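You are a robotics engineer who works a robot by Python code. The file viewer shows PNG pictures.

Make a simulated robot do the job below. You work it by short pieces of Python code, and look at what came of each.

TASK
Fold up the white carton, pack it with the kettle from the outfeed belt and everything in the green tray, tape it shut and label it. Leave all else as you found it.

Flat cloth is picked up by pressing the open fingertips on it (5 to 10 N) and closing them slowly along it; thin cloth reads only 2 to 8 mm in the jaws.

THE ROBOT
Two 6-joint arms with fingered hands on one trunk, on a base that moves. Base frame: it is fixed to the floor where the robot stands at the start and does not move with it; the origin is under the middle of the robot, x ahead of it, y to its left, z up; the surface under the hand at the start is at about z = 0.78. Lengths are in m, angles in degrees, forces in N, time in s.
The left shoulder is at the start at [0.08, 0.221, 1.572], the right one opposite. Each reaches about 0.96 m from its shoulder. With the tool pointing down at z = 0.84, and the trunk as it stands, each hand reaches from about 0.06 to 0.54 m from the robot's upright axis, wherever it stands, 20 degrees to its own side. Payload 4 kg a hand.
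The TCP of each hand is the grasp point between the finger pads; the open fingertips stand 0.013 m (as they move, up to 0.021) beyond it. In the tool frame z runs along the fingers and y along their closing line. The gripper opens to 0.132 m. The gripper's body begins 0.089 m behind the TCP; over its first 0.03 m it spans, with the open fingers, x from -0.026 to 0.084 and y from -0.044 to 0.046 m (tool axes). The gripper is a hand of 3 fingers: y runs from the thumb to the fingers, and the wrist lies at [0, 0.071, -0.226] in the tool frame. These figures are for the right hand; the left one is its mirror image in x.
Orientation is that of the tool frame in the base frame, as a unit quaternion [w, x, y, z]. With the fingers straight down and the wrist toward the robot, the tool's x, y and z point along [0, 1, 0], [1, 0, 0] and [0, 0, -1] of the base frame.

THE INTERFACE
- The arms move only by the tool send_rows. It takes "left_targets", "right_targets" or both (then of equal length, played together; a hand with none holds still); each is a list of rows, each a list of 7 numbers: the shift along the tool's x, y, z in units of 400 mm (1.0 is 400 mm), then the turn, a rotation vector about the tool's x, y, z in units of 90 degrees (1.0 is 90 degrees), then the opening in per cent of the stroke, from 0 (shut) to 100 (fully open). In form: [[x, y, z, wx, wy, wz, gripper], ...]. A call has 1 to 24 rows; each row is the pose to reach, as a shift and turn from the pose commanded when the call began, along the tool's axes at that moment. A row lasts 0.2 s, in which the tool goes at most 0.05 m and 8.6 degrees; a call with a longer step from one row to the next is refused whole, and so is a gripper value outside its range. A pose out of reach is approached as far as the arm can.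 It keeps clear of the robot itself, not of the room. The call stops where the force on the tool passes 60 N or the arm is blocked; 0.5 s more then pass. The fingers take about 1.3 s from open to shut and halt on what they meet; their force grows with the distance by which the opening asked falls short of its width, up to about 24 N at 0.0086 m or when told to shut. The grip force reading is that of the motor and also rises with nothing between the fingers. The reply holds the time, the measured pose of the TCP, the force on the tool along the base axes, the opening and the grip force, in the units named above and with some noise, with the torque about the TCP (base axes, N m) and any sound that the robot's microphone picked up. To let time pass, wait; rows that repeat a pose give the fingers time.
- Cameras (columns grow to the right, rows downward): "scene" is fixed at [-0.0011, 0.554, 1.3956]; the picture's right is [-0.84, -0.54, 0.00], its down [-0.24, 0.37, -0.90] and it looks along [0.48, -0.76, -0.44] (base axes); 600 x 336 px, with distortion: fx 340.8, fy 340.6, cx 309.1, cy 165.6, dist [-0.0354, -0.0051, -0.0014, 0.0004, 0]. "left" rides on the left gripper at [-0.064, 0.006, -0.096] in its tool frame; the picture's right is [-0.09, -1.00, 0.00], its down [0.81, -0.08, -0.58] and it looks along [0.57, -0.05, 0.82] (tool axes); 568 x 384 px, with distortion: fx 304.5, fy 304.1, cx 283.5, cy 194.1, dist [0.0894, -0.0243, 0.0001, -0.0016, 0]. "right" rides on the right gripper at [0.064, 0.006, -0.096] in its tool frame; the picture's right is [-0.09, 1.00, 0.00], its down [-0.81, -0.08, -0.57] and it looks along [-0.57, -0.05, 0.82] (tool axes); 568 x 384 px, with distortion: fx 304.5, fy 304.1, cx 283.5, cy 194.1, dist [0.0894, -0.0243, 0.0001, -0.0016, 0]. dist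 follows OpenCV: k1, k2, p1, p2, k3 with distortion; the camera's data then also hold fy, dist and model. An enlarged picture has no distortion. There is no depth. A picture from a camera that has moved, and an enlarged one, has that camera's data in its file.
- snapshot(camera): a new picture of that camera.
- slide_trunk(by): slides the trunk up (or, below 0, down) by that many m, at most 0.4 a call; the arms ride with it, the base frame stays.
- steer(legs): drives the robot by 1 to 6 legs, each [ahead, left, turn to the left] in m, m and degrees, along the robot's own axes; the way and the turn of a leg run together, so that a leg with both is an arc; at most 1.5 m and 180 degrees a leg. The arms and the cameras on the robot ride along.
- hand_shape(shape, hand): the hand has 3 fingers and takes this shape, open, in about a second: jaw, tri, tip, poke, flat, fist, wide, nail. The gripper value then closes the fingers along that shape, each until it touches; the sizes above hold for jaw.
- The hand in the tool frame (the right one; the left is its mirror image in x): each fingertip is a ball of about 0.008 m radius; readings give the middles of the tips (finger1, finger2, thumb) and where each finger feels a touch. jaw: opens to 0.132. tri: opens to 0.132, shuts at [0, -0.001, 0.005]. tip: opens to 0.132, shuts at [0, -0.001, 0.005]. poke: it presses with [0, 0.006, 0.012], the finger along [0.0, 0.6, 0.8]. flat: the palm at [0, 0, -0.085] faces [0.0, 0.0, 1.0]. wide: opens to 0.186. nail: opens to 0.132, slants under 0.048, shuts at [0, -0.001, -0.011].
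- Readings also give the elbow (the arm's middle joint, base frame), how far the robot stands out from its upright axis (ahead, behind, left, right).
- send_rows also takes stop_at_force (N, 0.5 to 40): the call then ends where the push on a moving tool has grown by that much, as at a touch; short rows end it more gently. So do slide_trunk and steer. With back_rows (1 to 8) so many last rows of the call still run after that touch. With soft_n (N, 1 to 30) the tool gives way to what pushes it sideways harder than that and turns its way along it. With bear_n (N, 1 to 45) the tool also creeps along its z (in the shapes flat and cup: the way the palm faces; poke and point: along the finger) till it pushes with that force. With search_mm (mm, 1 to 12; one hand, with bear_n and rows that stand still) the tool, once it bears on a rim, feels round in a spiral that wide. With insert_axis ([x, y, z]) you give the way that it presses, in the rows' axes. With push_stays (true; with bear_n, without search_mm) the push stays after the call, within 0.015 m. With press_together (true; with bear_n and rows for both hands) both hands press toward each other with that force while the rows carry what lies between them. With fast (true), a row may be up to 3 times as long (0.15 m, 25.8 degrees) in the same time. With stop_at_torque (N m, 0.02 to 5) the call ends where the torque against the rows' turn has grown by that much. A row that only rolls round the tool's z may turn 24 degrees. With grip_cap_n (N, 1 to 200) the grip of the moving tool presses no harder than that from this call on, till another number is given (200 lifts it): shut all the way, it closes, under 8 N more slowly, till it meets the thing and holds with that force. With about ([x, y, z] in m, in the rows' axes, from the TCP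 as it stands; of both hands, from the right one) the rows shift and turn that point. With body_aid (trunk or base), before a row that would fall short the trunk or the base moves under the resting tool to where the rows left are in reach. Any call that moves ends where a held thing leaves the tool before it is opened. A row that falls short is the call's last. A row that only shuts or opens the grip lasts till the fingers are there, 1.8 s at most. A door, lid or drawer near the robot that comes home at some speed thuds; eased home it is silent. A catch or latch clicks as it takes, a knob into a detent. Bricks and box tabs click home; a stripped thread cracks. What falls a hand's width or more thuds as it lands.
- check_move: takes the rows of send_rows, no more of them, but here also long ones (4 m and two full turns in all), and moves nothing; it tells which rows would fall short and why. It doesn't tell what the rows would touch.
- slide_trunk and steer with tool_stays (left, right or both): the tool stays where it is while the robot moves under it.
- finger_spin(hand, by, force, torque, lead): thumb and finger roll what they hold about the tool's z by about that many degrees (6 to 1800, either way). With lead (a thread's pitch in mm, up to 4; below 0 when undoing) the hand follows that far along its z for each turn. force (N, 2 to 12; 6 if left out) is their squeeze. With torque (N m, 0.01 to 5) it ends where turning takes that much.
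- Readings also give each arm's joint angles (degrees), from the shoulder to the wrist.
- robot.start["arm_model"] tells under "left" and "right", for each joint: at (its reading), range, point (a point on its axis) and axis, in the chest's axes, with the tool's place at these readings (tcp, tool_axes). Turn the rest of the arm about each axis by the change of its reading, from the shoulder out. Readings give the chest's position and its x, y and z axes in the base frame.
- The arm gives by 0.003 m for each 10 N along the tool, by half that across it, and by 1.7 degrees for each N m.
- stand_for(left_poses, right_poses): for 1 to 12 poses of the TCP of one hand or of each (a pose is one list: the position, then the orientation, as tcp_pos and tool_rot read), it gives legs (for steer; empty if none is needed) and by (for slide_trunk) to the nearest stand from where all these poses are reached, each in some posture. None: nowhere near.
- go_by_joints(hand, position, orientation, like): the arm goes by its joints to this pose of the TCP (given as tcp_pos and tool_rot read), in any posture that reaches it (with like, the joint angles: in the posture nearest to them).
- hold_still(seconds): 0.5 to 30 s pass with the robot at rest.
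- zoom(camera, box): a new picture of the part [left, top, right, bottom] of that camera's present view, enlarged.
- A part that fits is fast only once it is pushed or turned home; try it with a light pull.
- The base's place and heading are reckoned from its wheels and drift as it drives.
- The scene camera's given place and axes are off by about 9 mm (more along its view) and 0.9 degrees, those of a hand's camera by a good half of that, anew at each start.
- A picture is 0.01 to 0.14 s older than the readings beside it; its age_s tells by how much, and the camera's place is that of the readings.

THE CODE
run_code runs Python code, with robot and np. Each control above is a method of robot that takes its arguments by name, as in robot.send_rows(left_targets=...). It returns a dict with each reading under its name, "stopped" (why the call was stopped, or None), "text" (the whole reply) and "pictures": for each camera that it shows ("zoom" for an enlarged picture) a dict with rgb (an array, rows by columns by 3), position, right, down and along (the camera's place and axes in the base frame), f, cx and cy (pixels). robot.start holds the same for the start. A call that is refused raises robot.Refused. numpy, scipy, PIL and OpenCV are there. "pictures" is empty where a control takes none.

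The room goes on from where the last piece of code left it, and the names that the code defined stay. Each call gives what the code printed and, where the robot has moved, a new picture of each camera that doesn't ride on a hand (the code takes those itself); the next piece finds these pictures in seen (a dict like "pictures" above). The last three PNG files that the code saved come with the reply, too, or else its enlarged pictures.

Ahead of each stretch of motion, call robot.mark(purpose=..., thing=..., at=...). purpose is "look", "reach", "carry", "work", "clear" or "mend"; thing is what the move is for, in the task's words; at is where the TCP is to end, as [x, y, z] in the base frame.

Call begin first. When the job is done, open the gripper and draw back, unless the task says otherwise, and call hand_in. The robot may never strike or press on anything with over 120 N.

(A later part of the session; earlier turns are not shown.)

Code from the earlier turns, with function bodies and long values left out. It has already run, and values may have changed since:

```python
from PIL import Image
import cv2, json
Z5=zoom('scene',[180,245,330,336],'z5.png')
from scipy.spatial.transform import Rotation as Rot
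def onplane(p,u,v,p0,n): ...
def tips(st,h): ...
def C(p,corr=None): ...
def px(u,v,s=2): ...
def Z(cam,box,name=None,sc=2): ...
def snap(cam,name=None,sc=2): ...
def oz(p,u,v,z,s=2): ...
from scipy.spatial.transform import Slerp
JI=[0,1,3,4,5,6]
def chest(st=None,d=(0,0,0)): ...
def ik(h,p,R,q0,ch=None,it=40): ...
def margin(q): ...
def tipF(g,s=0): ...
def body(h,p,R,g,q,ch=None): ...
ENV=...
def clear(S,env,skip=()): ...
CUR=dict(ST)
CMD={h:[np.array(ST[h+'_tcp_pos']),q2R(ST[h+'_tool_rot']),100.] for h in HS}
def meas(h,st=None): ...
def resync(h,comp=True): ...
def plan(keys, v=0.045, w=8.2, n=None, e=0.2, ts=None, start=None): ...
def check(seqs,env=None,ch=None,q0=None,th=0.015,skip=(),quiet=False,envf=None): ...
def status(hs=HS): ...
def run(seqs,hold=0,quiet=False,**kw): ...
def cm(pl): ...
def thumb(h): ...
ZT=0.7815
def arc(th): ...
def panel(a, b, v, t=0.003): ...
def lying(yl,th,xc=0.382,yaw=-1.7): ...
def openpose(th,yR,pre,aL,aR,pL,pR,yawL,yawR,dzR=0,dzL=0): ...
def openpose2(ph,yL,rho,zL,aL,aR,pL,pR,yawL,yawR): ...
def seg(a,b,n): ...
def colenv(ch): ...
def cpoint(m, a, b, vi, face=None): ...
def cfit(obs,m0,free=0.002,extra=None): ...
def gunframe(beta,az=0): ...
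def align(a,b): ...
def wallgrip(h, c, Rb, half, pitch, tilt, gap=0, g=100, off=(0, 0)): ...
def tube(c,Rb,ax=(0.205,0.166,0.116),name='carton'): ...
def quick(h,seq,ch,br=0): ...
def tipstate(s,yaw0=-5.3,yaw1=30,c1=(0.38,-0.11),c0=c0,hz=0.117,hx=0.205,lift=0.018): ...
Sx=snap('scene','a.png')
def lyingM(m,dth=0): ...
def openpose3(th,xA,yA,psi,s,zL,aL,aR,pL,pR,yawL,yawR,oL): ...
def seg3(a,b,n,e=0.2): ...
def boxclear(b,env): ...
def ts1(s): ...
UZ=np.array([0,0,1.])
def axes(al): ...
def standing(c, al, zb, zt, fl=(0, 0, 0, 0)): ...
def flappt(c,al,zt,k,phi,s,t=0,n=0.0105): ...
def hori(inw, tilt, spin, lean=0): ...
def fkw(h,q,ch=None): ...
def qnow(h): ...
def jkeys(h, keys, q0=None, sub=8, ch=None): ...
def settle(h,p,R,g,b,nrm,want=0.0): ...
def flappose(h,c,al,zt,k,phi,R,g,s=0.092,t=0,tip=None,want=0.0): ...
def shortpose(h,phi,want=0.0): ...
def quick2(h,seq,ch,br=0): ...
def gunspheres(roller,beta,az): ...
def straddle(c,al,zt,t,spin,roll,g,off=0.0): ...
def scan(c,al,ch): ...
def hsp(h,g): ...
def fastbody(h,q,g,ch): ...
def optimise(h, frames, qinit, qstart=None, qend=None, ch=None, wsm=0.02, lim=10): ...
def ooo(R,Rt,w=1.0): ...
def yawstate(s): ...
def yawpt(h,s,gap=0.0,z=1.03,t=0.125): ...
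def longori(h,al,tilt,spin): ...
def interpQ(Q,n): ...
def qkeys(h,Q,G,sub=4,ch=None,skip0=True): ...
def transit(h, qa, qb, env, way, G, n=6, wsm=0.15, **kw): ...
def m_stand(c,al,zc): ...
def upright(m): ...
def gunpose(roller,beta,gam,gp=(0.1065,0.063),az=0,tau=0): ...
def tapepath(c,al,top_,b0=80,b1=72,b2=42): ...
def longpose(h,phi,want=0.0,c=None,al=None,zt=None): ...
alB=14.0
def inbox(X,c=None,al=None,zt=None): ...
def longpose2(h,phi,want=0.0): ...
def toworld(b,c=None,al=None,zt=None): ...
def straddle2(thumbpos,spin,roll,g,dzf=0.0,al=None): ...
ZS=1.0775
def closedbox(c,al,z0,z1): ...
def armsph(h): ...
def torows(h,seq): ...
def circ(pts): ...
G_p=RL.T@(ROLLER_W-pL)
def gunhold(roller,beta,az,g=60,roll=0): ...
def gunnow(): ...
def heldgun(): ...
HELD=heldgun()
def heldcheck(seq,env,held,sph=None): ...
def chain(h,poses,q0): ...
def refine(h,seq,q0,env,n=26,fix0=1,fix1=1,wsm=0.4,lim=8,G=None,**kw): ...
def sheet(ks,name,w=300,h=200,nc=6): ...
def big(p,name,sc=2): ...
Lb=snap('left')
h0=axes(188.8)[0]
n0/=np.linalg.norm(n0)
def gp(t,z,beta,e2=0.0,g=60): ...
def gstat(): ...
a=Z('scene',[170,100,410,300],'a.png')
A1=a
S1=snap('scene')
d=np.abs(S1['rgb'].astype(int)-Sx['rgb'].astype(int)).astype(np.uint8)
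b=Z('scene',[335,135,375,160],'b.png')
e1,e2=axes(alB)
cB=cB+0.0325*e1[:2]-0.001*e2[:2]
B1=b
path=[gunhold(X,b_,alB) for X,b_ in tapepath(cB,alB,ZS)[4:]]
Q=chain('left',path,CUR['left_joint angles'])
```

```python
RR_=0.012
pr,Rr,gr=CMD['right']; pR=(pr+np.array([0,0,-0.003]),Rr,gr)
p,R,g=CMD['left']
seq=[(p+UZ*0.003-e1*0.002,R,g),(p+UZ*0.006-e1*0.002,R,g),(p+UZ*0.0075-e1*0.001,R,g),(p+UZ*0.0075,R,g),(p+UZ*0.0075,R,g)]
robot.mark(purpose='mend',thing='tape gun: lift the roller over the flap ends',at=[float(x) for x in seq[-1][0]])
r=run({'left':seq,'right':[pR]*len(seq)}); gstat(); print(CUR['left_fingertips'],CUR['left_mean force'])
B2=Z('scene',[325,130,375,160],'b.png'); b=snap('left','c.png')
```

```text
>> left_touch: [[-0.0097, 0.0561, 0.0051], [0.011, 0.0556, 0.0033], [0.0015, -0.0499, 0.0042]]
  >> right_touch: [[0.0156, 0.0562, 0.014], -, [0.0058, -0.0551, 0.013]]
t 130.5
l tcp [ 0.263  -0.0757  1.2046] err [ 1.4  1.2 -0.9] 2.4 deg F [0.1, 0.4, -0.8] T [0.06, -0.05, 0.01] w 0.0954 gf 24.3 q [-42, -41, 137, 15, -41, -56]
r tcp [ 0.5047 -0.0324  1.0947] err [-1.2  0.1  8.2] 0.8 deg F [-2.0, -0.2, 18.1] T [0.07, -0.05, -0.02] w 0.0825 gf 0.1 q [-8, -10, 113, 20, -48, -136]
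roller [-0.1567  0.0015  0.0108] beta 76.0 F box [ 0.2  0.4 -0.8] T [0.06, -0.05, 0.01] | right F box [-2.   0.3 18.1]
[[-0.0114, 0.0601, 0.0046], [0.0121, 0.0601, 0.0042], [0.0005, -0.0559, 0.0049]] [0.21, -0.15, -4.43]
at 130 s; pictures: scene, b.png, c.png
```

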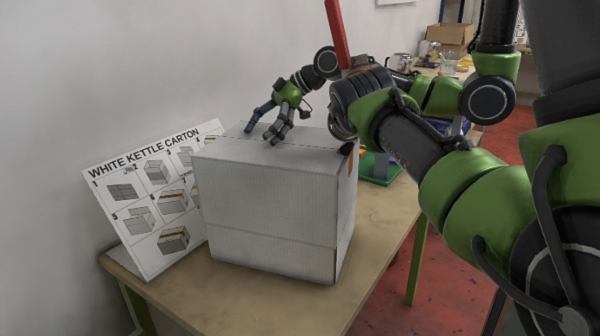

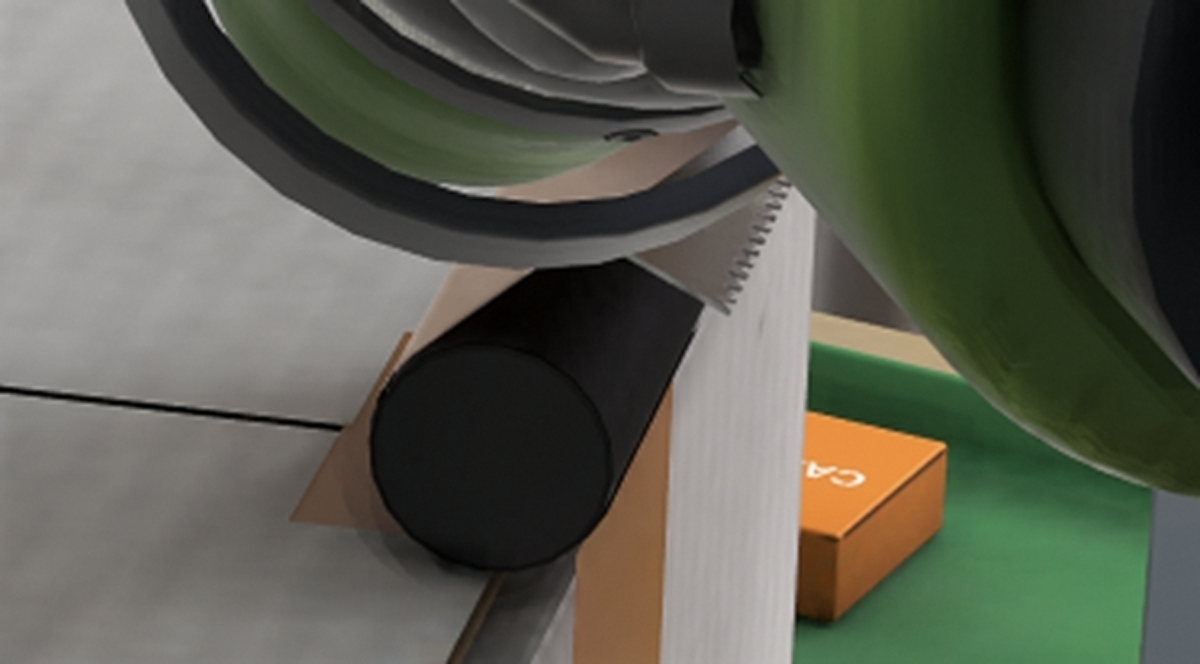

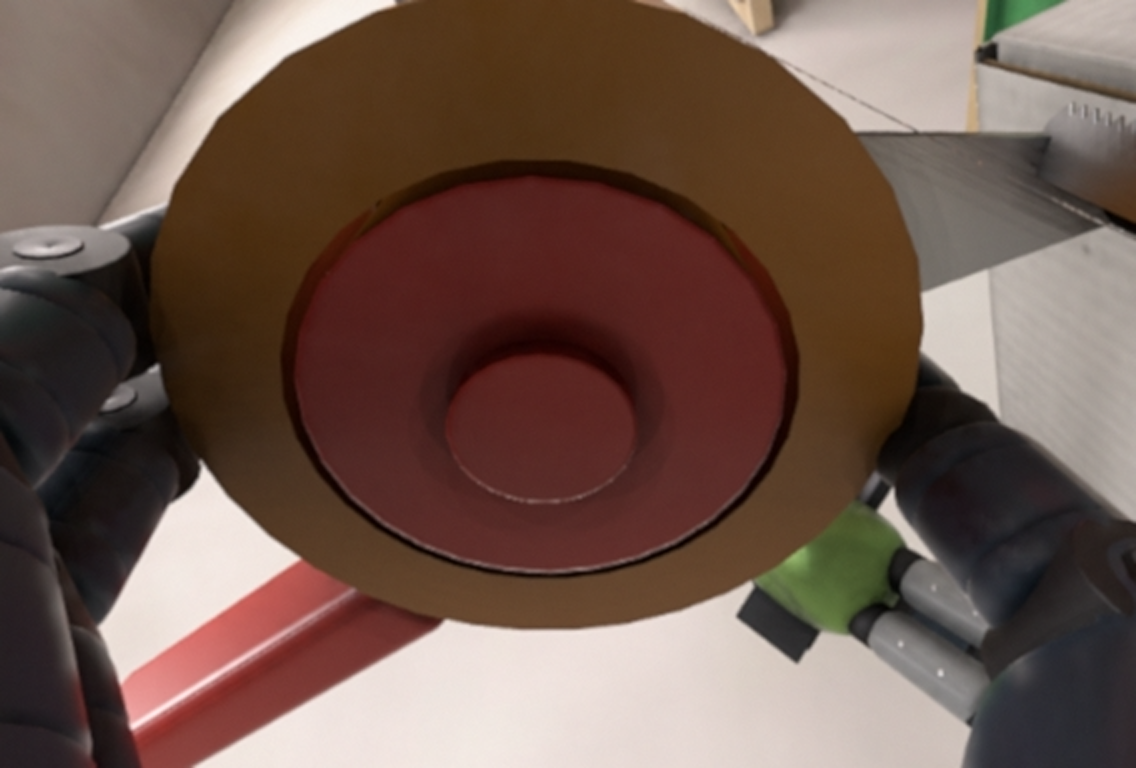

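```python
resync('left',comp=False)
ks=[(-0.152,76),(-0.143,75.5),(-0.131,75),(-0.118,75),(-0.105,75),(-0.093,75),(-0.085,75),(-0.082,75)]
seq=[gp(t,0.0098,b_,0.001) for t,b_ in ks]
check({'left':seq},env={k:ENV[k] for k in ('table','column')}); heldcheck(seq,{},HELD,armsph('right'))
dn=[float(x) for x in CMD['left'][1].T@np.array([0,0,-1.0])]
robot.mark(purpose='work',thing='tape on the carton bottom: along the seam',at=[float(x) for x in seq[-1][0]])
r=run({'left':seq},bear_n=6,insert_axis=dn); gstat(); status(['right'])
a=Z('scene',[290,115,390,170],'a.png')
```

```text
left 8 rows; margin (np.float64(10.7), 'J4', 0) ikerr 0.0000 dq 4 end [-21, -30, 132, 33, -56, -76] {}
held {'arm': (0.029, 7)}
  >> left_touch: [[-0.0106, 0.056, 0.0058], [0.0103, 0.0557, 0.0046], [0.0022, -0.0497, 0.0038]]
  >> right_touch: [[0.0158, 0.0524, 0.0145], -, [0.0053, -0.0564, 0.0129]]
  >> heard: rip
t 132.7
l tcp [ 0.3369 -0.0588  1.2045] err [0. 0. 0.] 0.0 deg F [0.4, 0.5, 1.8] T [0.0, -0.08, -0.01] w 0.0953 gf 24.3 q [-22, -31, 133, 32, -55, -75]
roller [-0.0828  0.0011  0.0101] beta 75.0 F box [0.5 0.4 1.8] T [0.0, -0.08, -0.01] | right F box [-4.1  1.4 19.1]
r tcp [ 0.5046 -0.0308  1.0953] err [-1.3  1.7  8.8] 0.4 deg F [-4.3, 0.4, 19.1] T [0.1, 0.09, 0.09] w 0.0815 gf 0.1 q [-8, -10, 113, 20, -49, -137]
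at 133 s; pictures: scene, a.png
```

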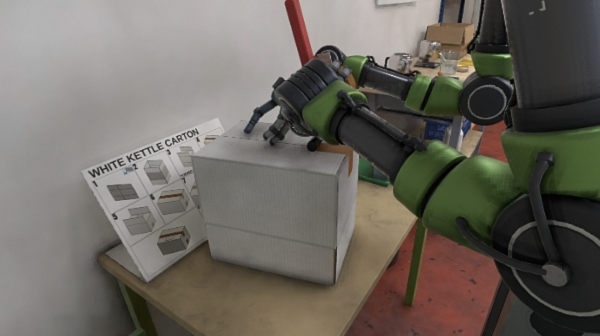

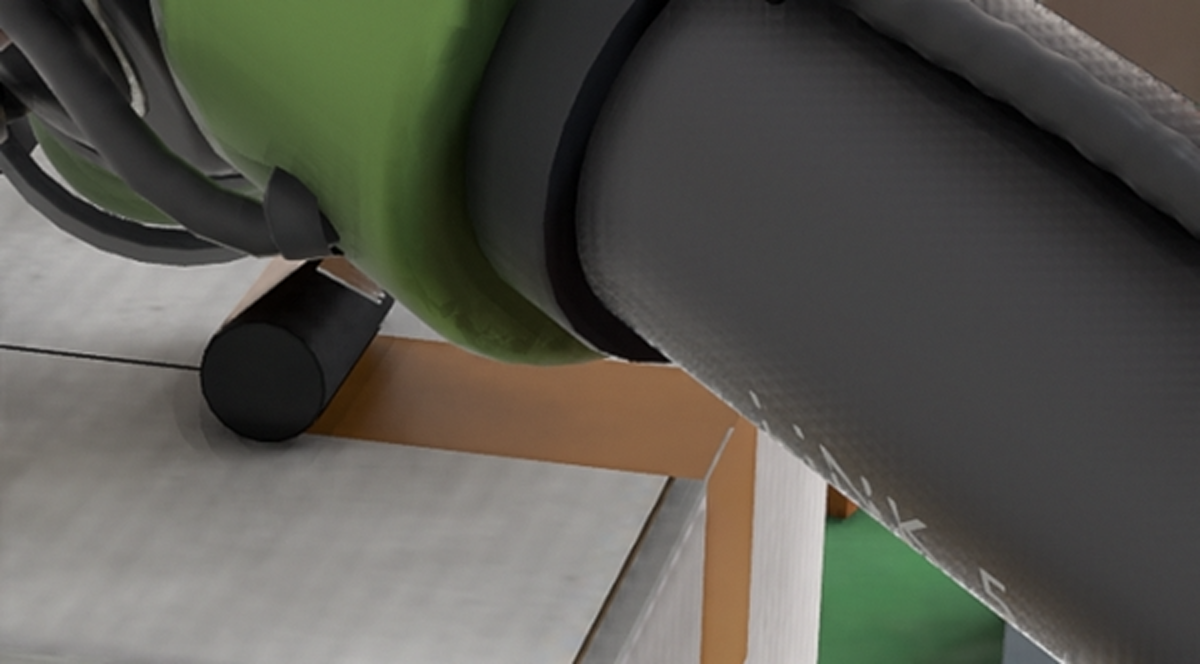

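```python
TF=0.1665
def restpath(z0=0.0098):
    ks=[(-0.083,z0,75),(-0.04,z0,75),(0.0,z0,75),(0.05,z0,72),(0.10,z0,68),(0.15,z0,62),(0.165,z0-0.001,59),(0.176,0.003,55),(0.177,-0.01,48),(0.177,-0.03,43),(0.177,-0.062,42),(0.177,-0.062,57),(0.177,-0.062,70)]
    return [gp(t,z,b_,0.001) for t,z,b_ in ks]
RP=restpath()
print(inbox(tips(CUR,'right'),zt=ZS))
for tt,ee,spin,roll in [(0.11,-0.095,75,-51),(0.11,-0.09,85,-51),(0.11,-0.10,68,-45),(0.09,-0.095,75,-45),(0.07,-0.095,75,-45),(0.07,-0.09,85,-45),(0.05,-0.09,85,-40)]:
    P=straddle2(toworld([tt,ee,0.0115],zt=ZS),spin,roll,62)
    q,e=ik('right',P[0],P[1],CUR['right_joint angles'],chest(CUR))
    t_,R_,A_,r_,n_=fastbody('right',q,62,chest(CUR))
    print((tt,ee,spin,roll),q[JI].round().astype(int),round(margin(q)),inbox(np.array([P[0]+P[1]@tipF(62,s) for s in(1,-1)]),zt=ZS).round(3).tolist(),clear(body('right',*P,q,chest(CUR)),{k:ENV[k] for k in('column',)}))
    heldcheck(RP,{},HELD,(A_,r_))
```

```text
[[ 0.0124  0.0178  0.0098]
 [ 0.0221  0.0287  0.028 ]
 [ 0.0995 -0.0315  0.0115]]
(0.11, -0.095, 75, -51) [   8    3  100   45  -69 -169] 3 [[0.012, -0.076, 0.012], [0.018, -0.062, 0.03]] {'column': (np.float64(0.1439741198824632), 'upper')}
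held {'arm': (0.035, 2)}
(0.11, -0.09, 85, -51) [   9    8   94   50  -76 -177] -5 [[0.01, -0.088, 0.012], [0.014, -0.073, 0.03]] {'column': (np.float64(0.14957629365237549), 'upper')}
held {'arm': (0.045, 2)}
(0.11, -0.1, 68, -45) [   5    1  106   34  -65 -161] 11 [[0.015, -0.07, 0.012], [0.023, -0.055, 0.028]] {'column': (np.float64(0.14085023338120564), 'upper')}
held {'arm': (0.031, 2)}
(0.09, -0.095, 75, -45) [   7    1  106   39  -71 -168] 4 [[-0.008, -0.077, 0.012], [-0.002, -0.061, 0.028]] {'column': (np.float64(0.1409465776406029), 'upper')}
held {'arm': (0.031, 2)}
(0.07, -0.095, 75, -45) [   8   -2  109   40  -72 -169] 3 [[-0.028, -0.077, 0.012], [-0.022, -0.061, 0.028]] {'column': (np.float64(0.13790847638939718), 'upper')}
held {'arm': (0.034, 1)}
(0.07, -0.09, 85, -45) [   9    2  104   45  -78 -177] -5 [[-0.03, -0.089, 0.012], [-0.027, -0.072, 0.028]] {'column': (np.float64(0.14296472687635883), 'upper')}
held {'arm': (0.043, 1)}
(0.05, -0.09, 85, -40) [   8   -1  110   41  -80 -178] -6 [[-0.05, -0.09, 0.012], [-0.047, -0.072, 0.027]] {'column': (np.float64(0.13944155294369587), 'upper')}
held {'arm': (0.041, 1)}
at 133 s; pictures: none, as the robot has not moved
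```

```python
P=straddle2(toworld([0.102,-0.095,0.0115],zt=ZS),66,-48,62)
p0,R0_,g0=CMD['right']
mid=(0.5*(p0+P[0]),Slerp([0,1],Rot.from_matrix([R0_,P[1]]))(0.5).as_matrix())
keys=[(p0+UZ*0.015,R0_,62),(np.r_[mid[0][:2],P[0][2]+0.014],mid[1],62),(P[0]+UZ*0.006,P[1],62),(P[0]-UZ*0.0075,P[1],62)]
pl=plan({'right':keys},v=0.02,w=4,ts={'right':[0,1.2,2.4,3.6,5]})
pL,RL,gL=CMD['left']; pl['left']=[(pL-UZ*0.0012,RL,gL)]*len(pl['right'])
check(pl,env={k:ENV[k] for k in('table','column')})
robot.mark(purpose='work',thing='steady the carton beside the seam',at=[float(x) for x in P[0]])
r=run(pl,hold=1); gstat(); print(inbox(tips(CUR,'right'),zt=ZS))
a=Z('scene',[180,105,390,190],'a.png'); c=snap('right','c.png')
```

```text
left 12 rows; margin (np.float64(15.0), 'J4', 11) ikerr 0.0001 dq 1 end [-22, -30, 132, 32, -55, -75] {}
right 12 rows; margin (np.float64(12.4), 'J7', 11) ikerr 0.0001 dq 5 end [5, -2, 106, 36, -62, -160] {}
  >> left_touch: [[-0.0099, 0.0561, 0.0045], [0.011, 0.055, 0.0043], [0.0006, -0.0499, 0.0039]]
  >> right_touch: [[0.0158, 0.0514, 0.0137], -, [0.0045, -0.0542, 0.013]]
t 135.5
r tcp [ 0.523  -0.1004  1.0948] err [ 1.4 -0.3  5.8] 1.1 deg F [-0.6, -0.1, 17.1] T [0.04, -0.38, -0.04] w 0.0797 gf 0.2 q [5, -3, 108, 36, -62, -160]
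l tcp [ 0.3382 -0.0591  1.2045] err [ 1.3 -0.3  1.2] 0.4 deg F [0.7, -0.4, 4.3] T [0.04, -0.27, 0.01] w 0.0953 gf 23.8 q [-22, -31, 133, 32, -54, -75]
roller [-0.0807  0.0004  0.0103] beta 75.4 F box [ 0.6 -0.6  4.3] T [0.04, -0.27, 0.01] | right F box [-0.6  0.  17.1]
[[ 0.0099 -0.0621  0.0092]
 [ 0.018  -0.0487  0.0265]
 [ 0.1026 -0.0957  0.0112]]
at 136 s; pictures: scene, a.png, c.png
```

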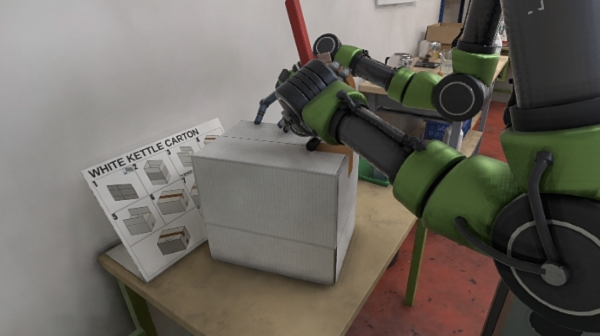

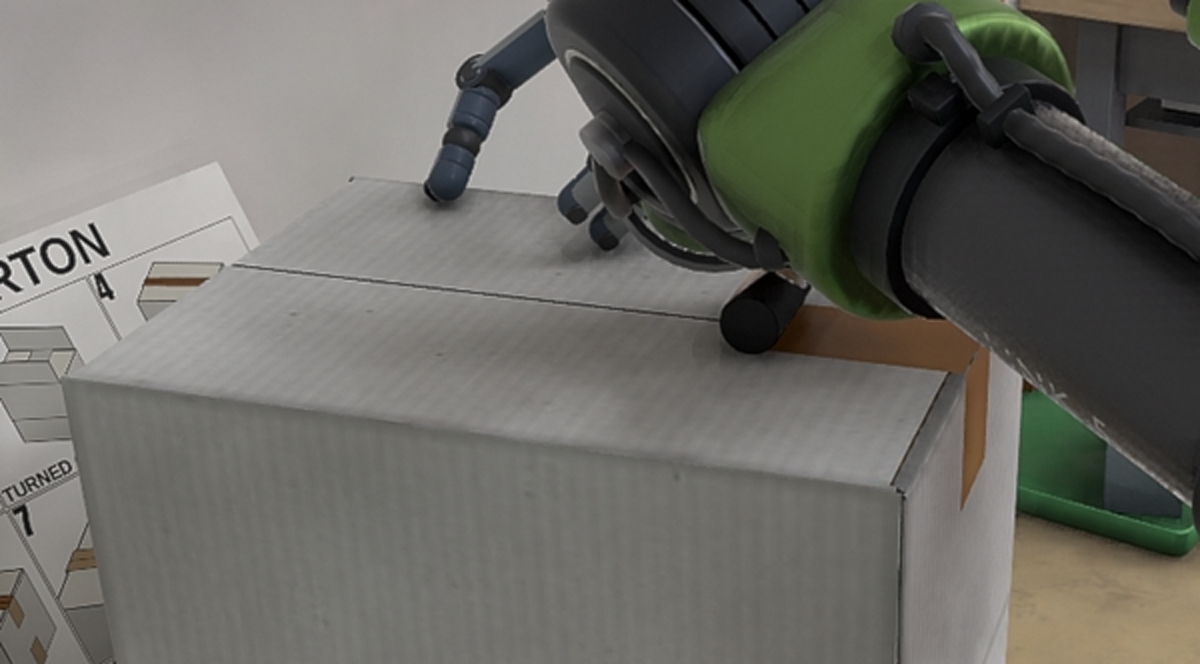

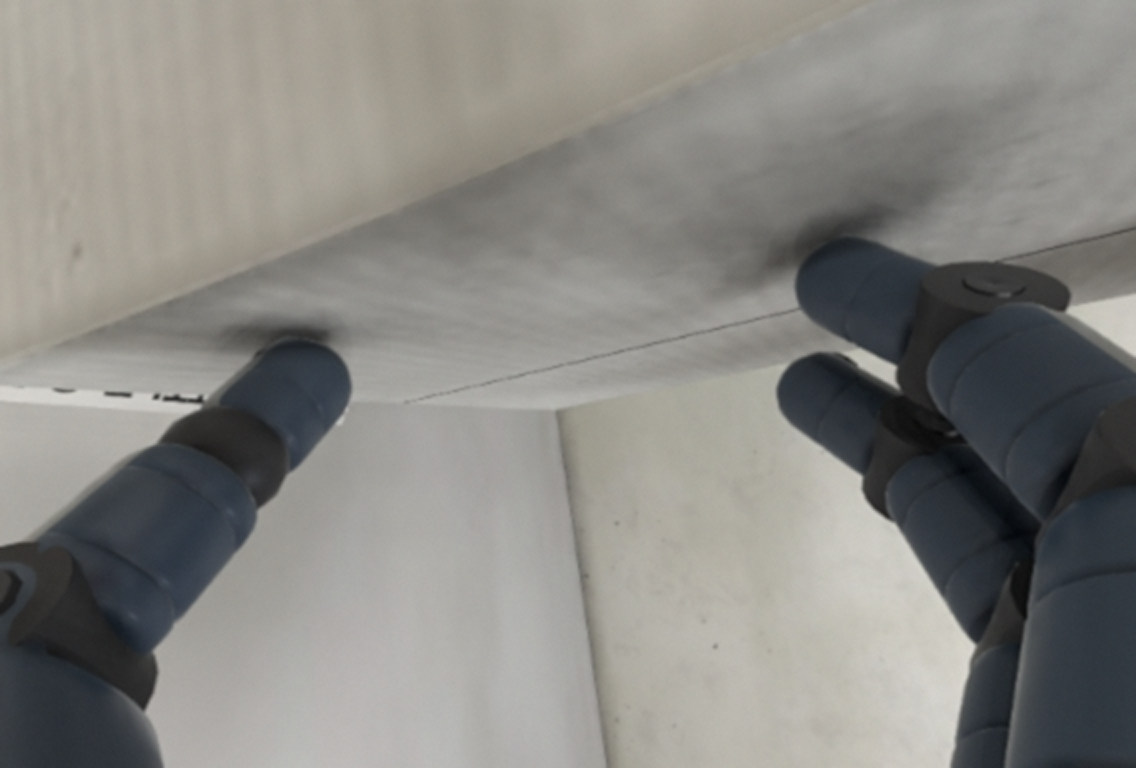

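```python
print('roller seen',inbox(onplane(C(a),*px(749,323),toworld([0,0.025,0]),e2),zt=ZS), 'far seam end',inbox(oz(a,232,265,ZS+0.001),zt=ZS),'far L',inbox(oz(a,66,378,ZS+0.001),zt=ZS),'far R',inbox(oz(a,352,178,ZS+0.001),zt=ZS))
zc=inbox(CMD['left'][0]+CMD['left'][1]@G_p,zt=ZS)[0]; print(zc)
pl=plan({'left':[gp(t,0.0092,b_,0.001) for t,b_ in [(0.0,75),(0.08,70),(0.152,61)]]},v=0.016,w=4,e=0.15)
check(pl,env={k:ENV[k] for k in ('table','column','wall','sheet')}); heldcheck(pl['left'],{k:ENV[k] for k in('wall','sheet')},HELD,armsph('right'))
dn=[float(x) for x in CMD['left'][1].T@np.array([0,0,-1.0])]
robot.mark(purpose='work',thing='tape on the carton bottom: along the seam',at=[float(x) for x in pl['left'][-1][0]])
r=run(pl,bear_n=6.5,insert_axis=dn); gstat(); status(['right'])
a=Z('scene',[170,95,390,215],'a.png'); c=snap('right','c.png')
```

```text
roller seen [[-0.082   0.025   0.0147]] far seam end [[ 0.1643 -0.0038  0.001 ]] far L [[0.1659 0.1164 0.001 ]] far R [[ 0.1665 -0.12    0.001 ]]
[-0.0828  0.0011  0.0089]
left 19 rows; margin (np.float64(15.3), 'J4', 0) ikerr 0.0000 dq 3 end [0, 11, 96, 45, -81, -80] {}
held {'wall': (0.151, 18), 'sheet': (0.178, 18), 'arm': (0.019, 6)}
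  >> left_touch: [[-0.0096, 0.0577, 0.005], [0.0109, 0.0559, 0.0042], [0.0007, -0.048, 0.0041]]
  >> right_touch: [[0.0166, 0.0514, 0.0145], -, [0.0054, -0.0553, 0.0141]]
  >> heard: rip, rip, rip
t 139.7
l tcp [0.5926 0.0047 1.2077] err [-0.2 -0.1  1.6] 0.0 deg F [-1.4, -0.6, 10.5] T [-0.14, 0.26, -0.03] w 0.0955 gf 23.8 q [0, 10, 96, 46, -81, -80]
roller [0.1509 0.     0.0094] beta 60.8 F box [-1.5 -0.2 10.5] T [-0.14, 0.26, -0.03] | right F box [-3.7  0.4 18.6]
r tcp [ 0.5221 -0.1005  1.096 ] err [ 0.5 -0.4  7. ] 1.2 deg F [-3.7, -0.5, 18.6] T [-0.04, -0.54, -0.11] w 0.0846 gf 0.0 q [5, -3, 109, 36, -62, -160]
at 140 s; pictures: scene, a.png, c.png
```

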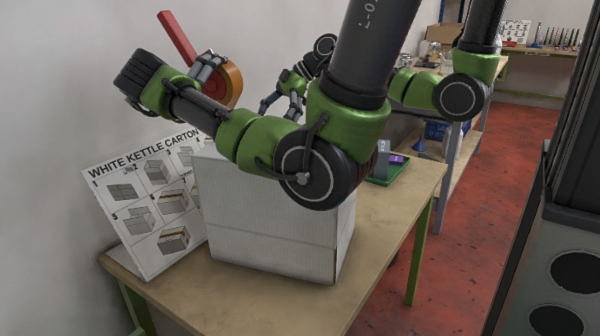

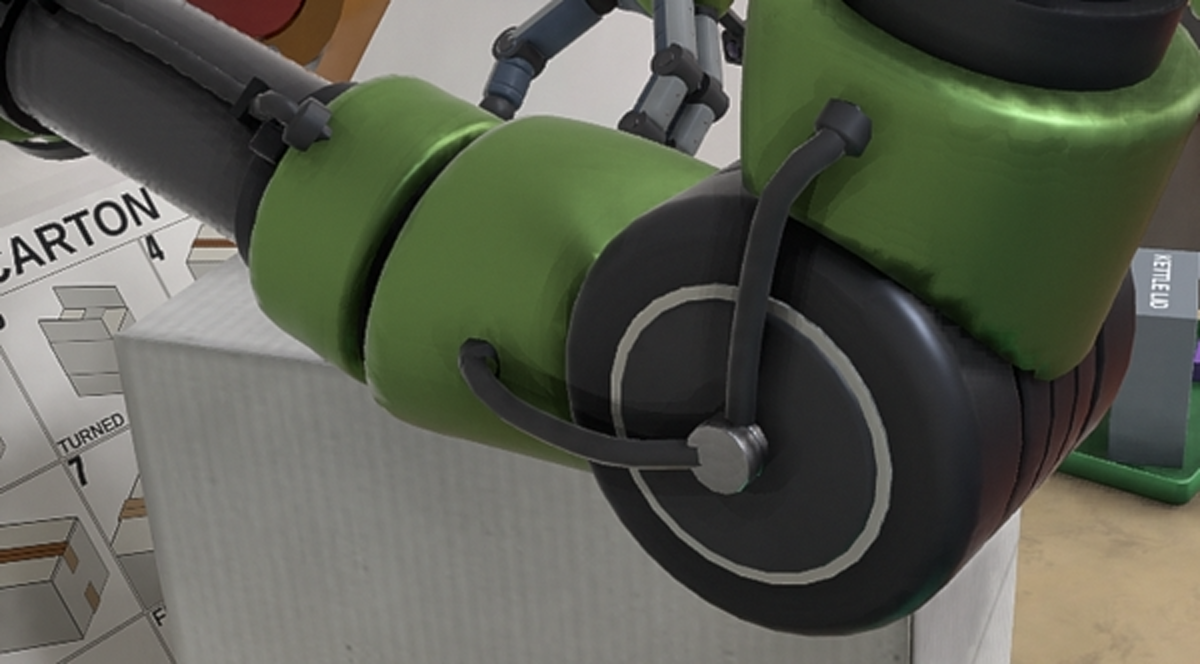

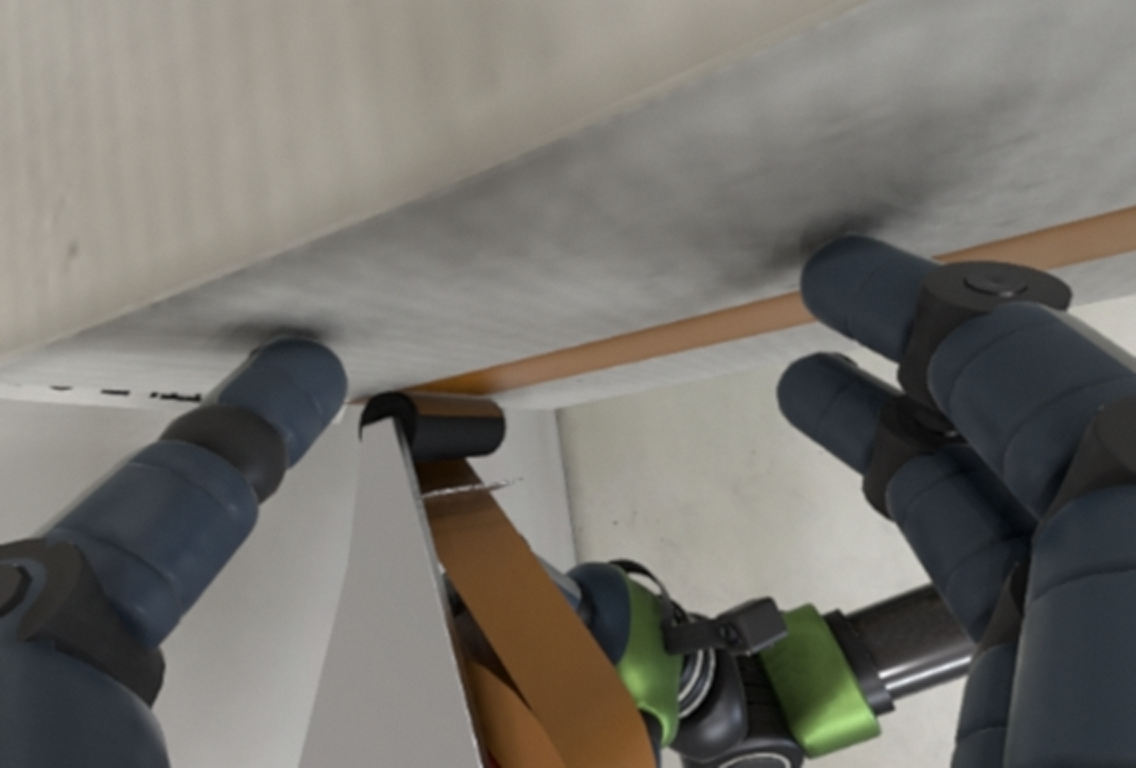

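```python
ks=[(0.157,0.0082,58.5),(0.163,0.0078,56),(0.168,0.0052,53),(0.1715,0.0015,50),(0.1745,-0.003,47),(0.1755,-0.009,44),(0.1755,-0.018,41.5),(0.1755,-0.029,40),(0.1755,-0.041,39),(0.1755,-0.053,39),(0.1755,-0.061,39),(0.1755,-0.064,39)]
seq=[gp(t,z,b_,0.001) for t,z,b_ in ks]
check({'left':seq},env={**{k:ENV[k] for k in ('table','column','wall','sheet')},**closedbox(cB,alB,ZT,ZS)}); heldcheck(seq,{k:ENV[k] for k in('wall','sheet')},HELD,armsph('right'))
if cm({'left':seq}):
    robot.mark(purpose='work',thing='tape on the carton bottom: over the far edge and down the end wall',at=[float(x) for x in seq[-1][0]])
    r=run({'left':seq}); gstat(); status(['right'])
    a=snap('left','a.png'); c=snap('right','c.png')
```

```text
left 12 rows; margin (np.float64(27.8), 'J6', 6) ikerr 0.0001 dq 4 end [2, 26, 60, 51, -83, -81] {}
held {'wall': (0.037, 8), 'sheet': (0.104, 11), 'arm': (0.08, 0)}
  >> left_touch: [[-0.0103, 0.0642, 0.0033], [0.0108, 0.0642, 0.0021], [0.0009, -0.0403, 0.0041]]
  >> right_touch: [[0.0166, 0.0515, 0.0134], -, [0.0051, -0.0536, 0.0138]]
  >> heard: rip
  >> stops so far: 1, the hardest at 62 N
  >> stopped in row 12 (left hand): the force on the tool passed its limit at 62 N (the readings are from after the stop); the commanded pose is now the measured one
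STOPPED: stopped in row 12 (left hand): the force on the tool passed its limit at 62 N (the readings are from after the stop); the commanded pose is now the measured one
t 143.5
l tcp [0.6734 0.0263 1.1667] err [-0.4  1.1  2.1] 0.0 deg F [-2.0, 3.6, 14.0] T [-0.22, 0.15, 0.03] w 0.0937 gf 20.9 q [3, 27, 67, 50, -88, -75]
roller [ 0.1875  0.0017 -0.0225] beta 37.8 F box [-1.1  4.  14. ] T [-0.22, 0.15, 0.03] | right F box [-1.8  0.   2.4]
r tcp [ 0.5221 -0.0998  1.0952] err [0.5 0.3 6.2] 1.0 deg F [-1.8, -0.4, 2.4] T [-0.02, 0.02, 0.01] w 0.0812 gf 0.1 q [5, -3, 109, 36, -62, -160]
at 144 s; hardest force stop 62 N; pictures: scene, a.png, c.png
```

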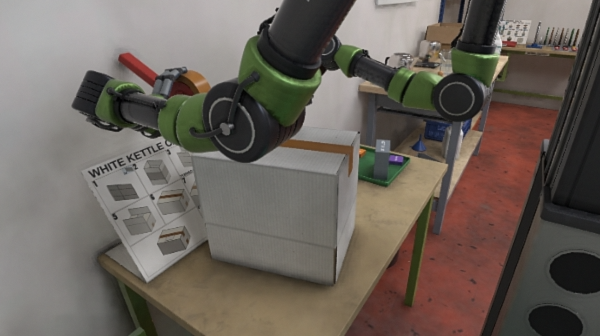

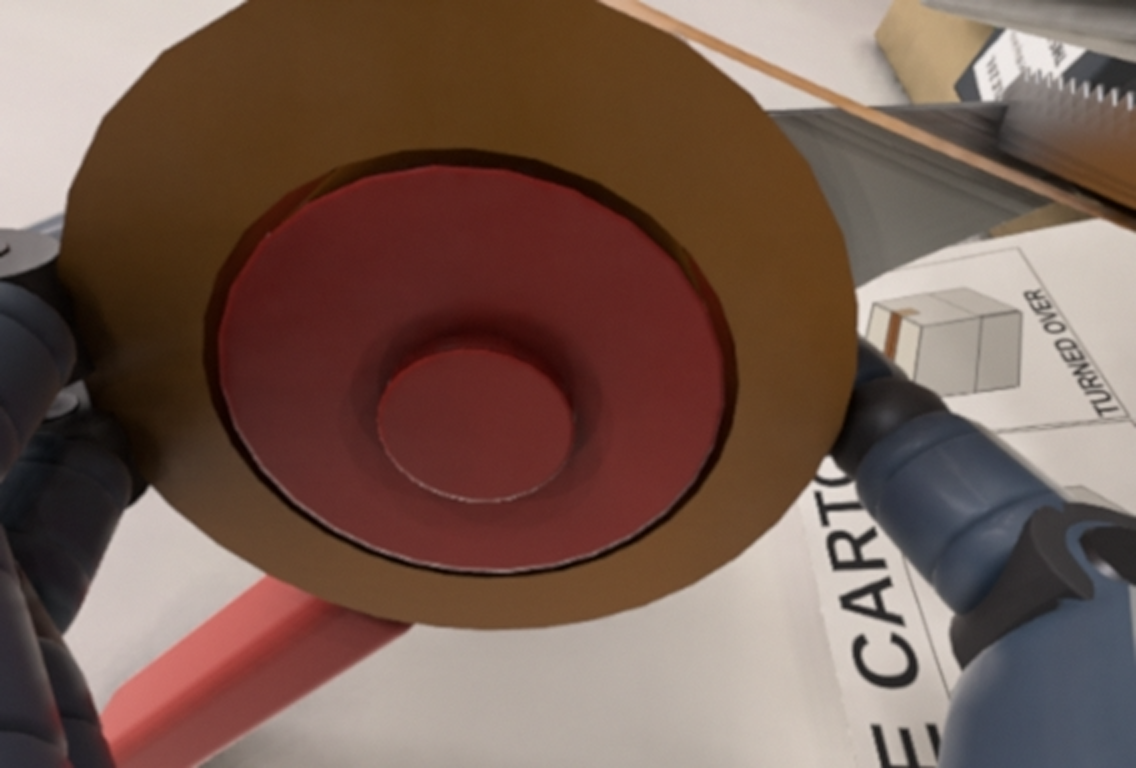

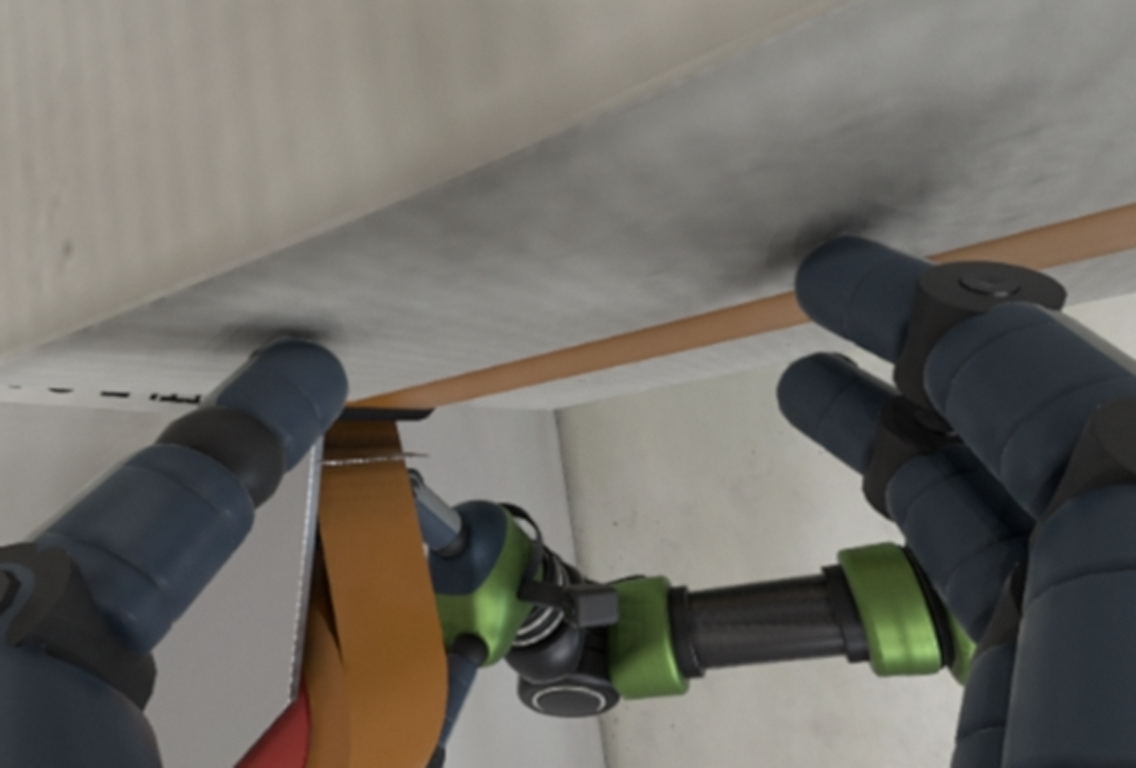

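```python
print(CUR['text'])
A=Z('scene',[60,30,260,150],'a.png'); B=Z('right',[130,180,270,290],'b.png'); Cc=Z('left',[420,0,568,130],'c.png')
```

```text
t: 143.5
left_tcp_pos: [0.6734, 0.0263, 1.1667]
left_tool_rot: [0.707, 0.694, 0.132, 0.042]
left_force: [-2.0, 3.6, 14.0]
left_torque: [-0.22, 0.15, 0.03]
left_grip_width: 0.0937
left_grip_force: 20.9
left_shape: jaw
left_fingertips: [[-0.0118, 0.0695, 0.0026], [0.0113, 0.07, 0.0018], [-0.0006, -0.0466, 0.005]]
left_touch: [[-0.0103, 0.0642, 0.0033], [0.0108, 0.0642, 0.0021], [0.0009, -0.0403, 0.0041]]
left_joint angles: [2.7, 26.7, 0.0, 66.6, 50.2, -87.9, -74.6]
left_elbow: [0.2811, 0.2322, 1.2553]
right_tcp_pos: [0.5221, -0.0998, 1.0952]
right_tool_rot: [0.287, -0.574, 0.711, 0.287]
right_force: [-1.8, -0.4, 2.4]
right_torque: [-0.02, 0.02, 0.01]
right_grip_width: 0.0812
right_grip_force: 0.1
right_shape: jaw
right_fingertips: [[0.0117, 0.049, 0.0047], [-0.0114, 0.0482, 0.0044], [0.0006, -0.0494, 0.004]]
right_touch: [[0.0166, 0.0515, 0.0134], -, [0.0051, -0.0536, 0.0138]]
right_joint angles: [5.4, -3.1, 0.0, 108.8, 35.7, -62.1, -159.5]
right_elbow: [0.0965, -0.2219, 1.2008]
left joints allow a turn about the tool's z of: [90.0, -70.0]
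trunk travel left (down, up): [-0.826, 0.014]
robot x, y, heading: [-0.0028, 0.0033, 0.1]
stands out: [0.703, 0.29, 0.305, 0.317]
chest position: [0.0005, 0.0026, 1.5721]
chest axes: [[1.0, 0.0, -0.0002], [0.0, 1.0, -0.0005], [0.0002, 0.0005, 1.0]]
heard: rip
stops so far: 1, the hardest at 62 N
stopped in row 12 (left hand): the force on the tool passed its limit at 62 N (the readings are from after the stop); the commanded pose is now the measured one
at 144 s; pictures: a.png, b.png, c.png
```

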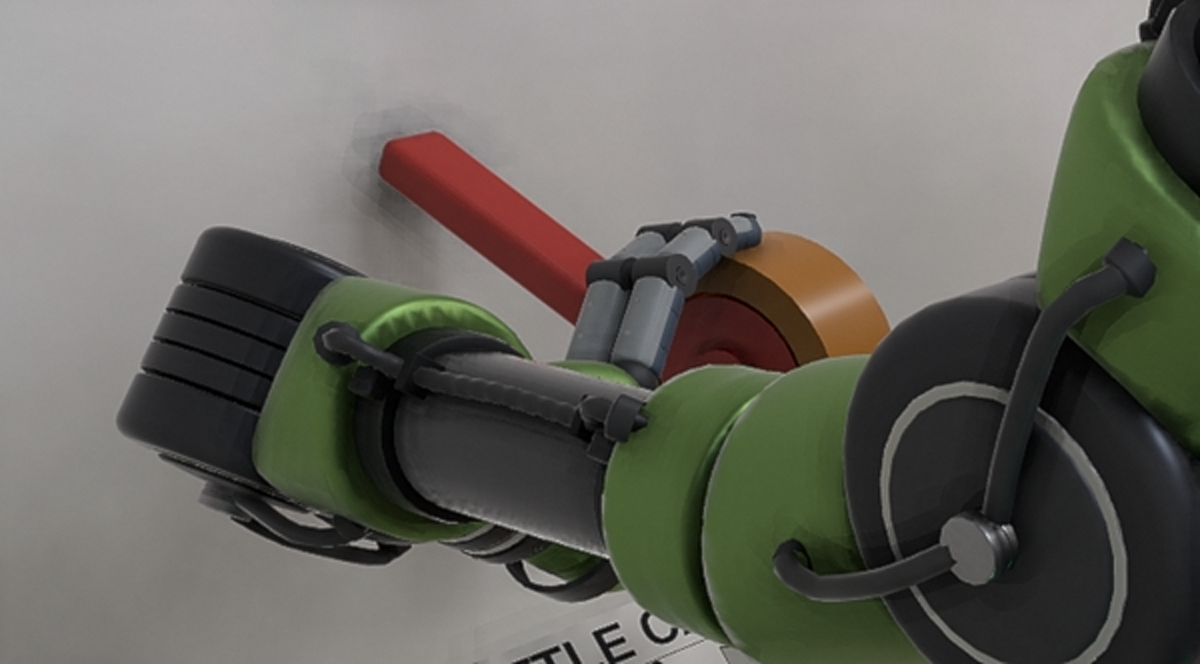

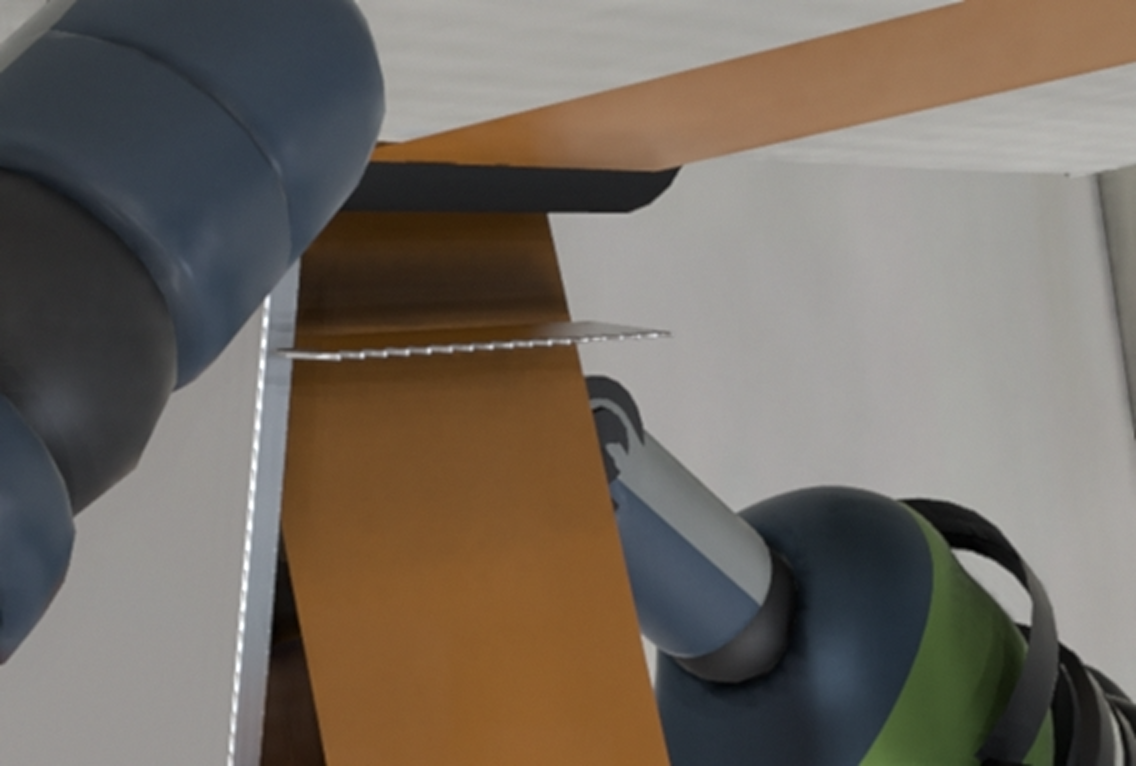

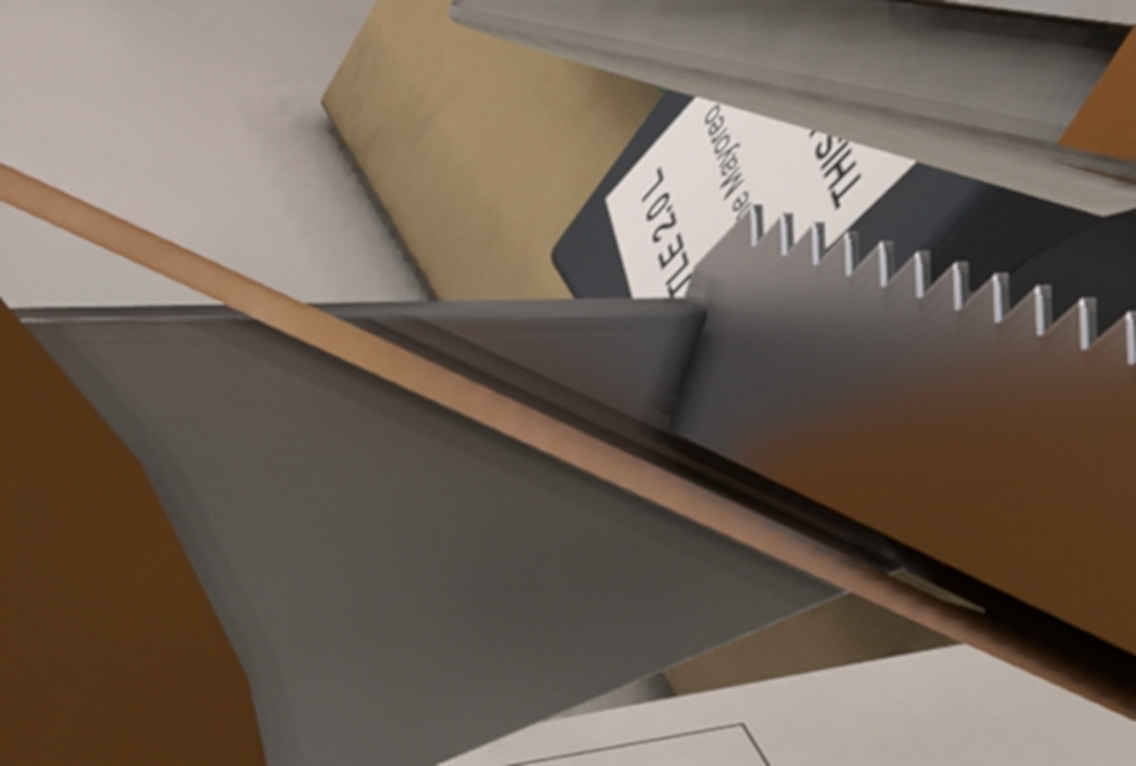

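```python
rp,Rw=gunnow(); print('FK roller',inbox(rp,zt=ZS))
for nm,(u,v),y in [('end low near',(379,172),0.016),('end top near',(386,143),0.016),('end top far',(437,131),-0.016),('roll top',(790,232),-0.01)]:
    X=onplane(C(A),*px(u,v),toworld([0,y,0]),e2); print(nm,X.round(4),inbox(X,zt=ZS)[0].round(4),((X-rp)@Rw).round(4))
# wall from the table's back edge
S2=snap('scene')
print(oz(S2,196,512,ZT+0.002), oz(S2,205,500,ZT+0.002))
for nm,(u,v) in [('table corner',(322,100)),('table back',(432,298)),('back2',(668,690))]: print(nm,oz(Cc,u,v,ZT))
# handle on the table
for nm,(u,v) in [('h end',(1035,500)),('h end2',(1010,530)),('h start',(640,358))]:
    X=oz(Z5,u,v,ZT+0.046); d=X-np.array([0.538,0.171,0]); print(nm,X.round(3),round(d@h0,4),round(d@n0,4))
# blade and roller from the right camera
for nm,(u,v),y in [('blade near',(280,352),-0.025),('blade far',(668,333),0.025),('roller top far',(632,211),0.025),('tape end far',(660,170),0.024),('tape end near',(405,160),-0.022)]:
    X=onplane(C(B),*px(u,v),toworld([0,y,0]),e2); print(nm,inbox(X,zt=ZS)[0].round(4),((X-rp)@Rw).round(4))
```

```text
FK roller [[ 0.1875  0.0017 -0.0225]]
end low near [0.8428 0.0764 1.2591] [0.41   0.016  0.1816] [ 0.301   0.0247 -0.013 ]
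end top near [0.8348 0.0744 1.2718] [0.4018 0.016  0.1943] [ 0.3023  0.0398 -0.0131]
end top far [0.8444 0.0438 1.2721] [ 0.4037 -0.016   0.1946] [0.3039 0.039  0.019 ]
roll top [0.6637 0.005  1.2366] [ 0.219  -0.01    0.1591] [0.1362 0.1242 0.0118]
[0.8482 0.2692 0.7835] [0.8612 0.249  0.7835]
table corner [ 0.8209 -0.7653  0.7815]
table back [ 0.8286 -0.598   0.7815]
back2 [ 0.8347 -0.3642  0.7815]
h end [0.24  0.157 0.828] 0.2961 0.0322
h end2 [0.241 0.169 0.828] 0.2933 0.0437
h start [0.367 0.175 0.828] 0.1688 0.0299
blade near [ 0.1807 -0.025   0.0244] [0.0233 0.0413 0.0267]
blade far [0.1738 0.025  0.0258] [ 0.0189  0.0465 -0.0234]
roller top far [0.1771 0.025  0.0106] [ 0.0123  0.0324 -0.0233]
tape end far [0.1714 0.024  0.0066] [ 0.0053  0.0328 -0.0224]
tape end near [ 0.1645 -0.022   0.0078] [0.0004 0.0381 0.0236]
at 144 s; pictures: none, as the robot has not moved
```

```python
for nm,(u,v),y in [('wall top edge at tape',(1060,148),-0.024),('flap end at tape',(1133,28),-0.024),('blade corner tooth',(755,207),-0.022),('blade root',(672,430),-0.022),('plate edge',(850,592),-0.024),('carton corner',(455,8),-0.116),('carton bottom corner',(1105,215),-0.116),('bit',(893,572),-0.022),('bit2',(985,610),-0.02)]:
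    X=onplane(C(Cc),*px(u,v),toworld([0,y,0]),e2); print(nm,inbox(X,zt=ZS)[0].round(4),((X-rp)@Rw).round(4))
def hubfit(p):
    im=p['rgb'].astype(int); m=((im[...,0]>1.55*im[...,1])&(im[...,2]>0.8*im[...,1])&(im[...,0]>45)).astype(np.uint8); m[292:]=0
    m=cv2.morphologyEx(m,cv2.MORPH_OPEN,np.ones((3,3),np.uint8)); cs,_=cv2.findContours(m,cv2.RETR_EXTERNAL,cv2.CHAIN_APPROX_NONE); c=max(cs,key=cv2.contourArea); c=cv2.convexHull(c)[:,0].astype(float)
    return c
def gunin(p,st):
    pt,Rt=meas('left',st); c=hubfit(p); X=np.array([Rt.T@(onplane(C(p),u,v,pt+Rt@np.array([0,0,0.0062-0.025]),Rt[:,2])-pt) for u,v in c])
    A_=np.c_[2*X[:,:2],np.ones(len(X))]; s=np.linalg.lstsq(A_,(X[:,:2]**2).sum(1),rcond=None)[0]; return s[:2].round(4),np.sqrt(s[2]+s[0]**2+s[1]**2).round(4)
Ln=snap('left'); print('now',gunin(Ln,CUR))
def intoolp(p,u,v,zt):
    # point of a hand-camera picture on the plane tool z=zt, via the camera's own pose
    q=C(p); Rc=np.stack([q['right'],q['down'],q['along']],1); 
    return None
print(Lb.keys())
```

```text
wall top edge at tape [ 0.1707 -0.024   0.0037] [0.0028 0.0311 0.0256]
flap end at tape [ 0.1645 -0.024   0.0041] [-0.0019  0.0352  0.0256]
blade corner tooth [ 0.1775 -0.022   0.0208] [0.0186 0.0404 0.0236]
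blade root [ 0.1899 -0.022   0.0179] [0.0266 0.0305 0.0237]
plate edge [ 0.1968 -0.024  -0.0017] [0.0201 0.0108 0.0258]
carton corner [ 0.1687 -0.116  -0.0022] [-0.0029  0.028   0.1176]
carton bottom corner [ 0.1703 -0.116  -0.0793] [-0.0489 -0.0338  0.1177]
bit [ 0.1947 -0.022  -0.0019] [0.0183 0.0119 0.0238]
bit2 [ 0.1953 -0.02   -0.0078] [0.0151 0.0069 0.0218]
now (array([-0.0013,  0.013 ]), np.float64(0.0356))
dict_keys(['position', 'right', 'down', 'along', 'f', 'cx', 'cy', 'fy', 'dist', 'model', 'age_s', 'rgb', 'cam'])
at 144 s; pictures: none, as the robot has not moved
```

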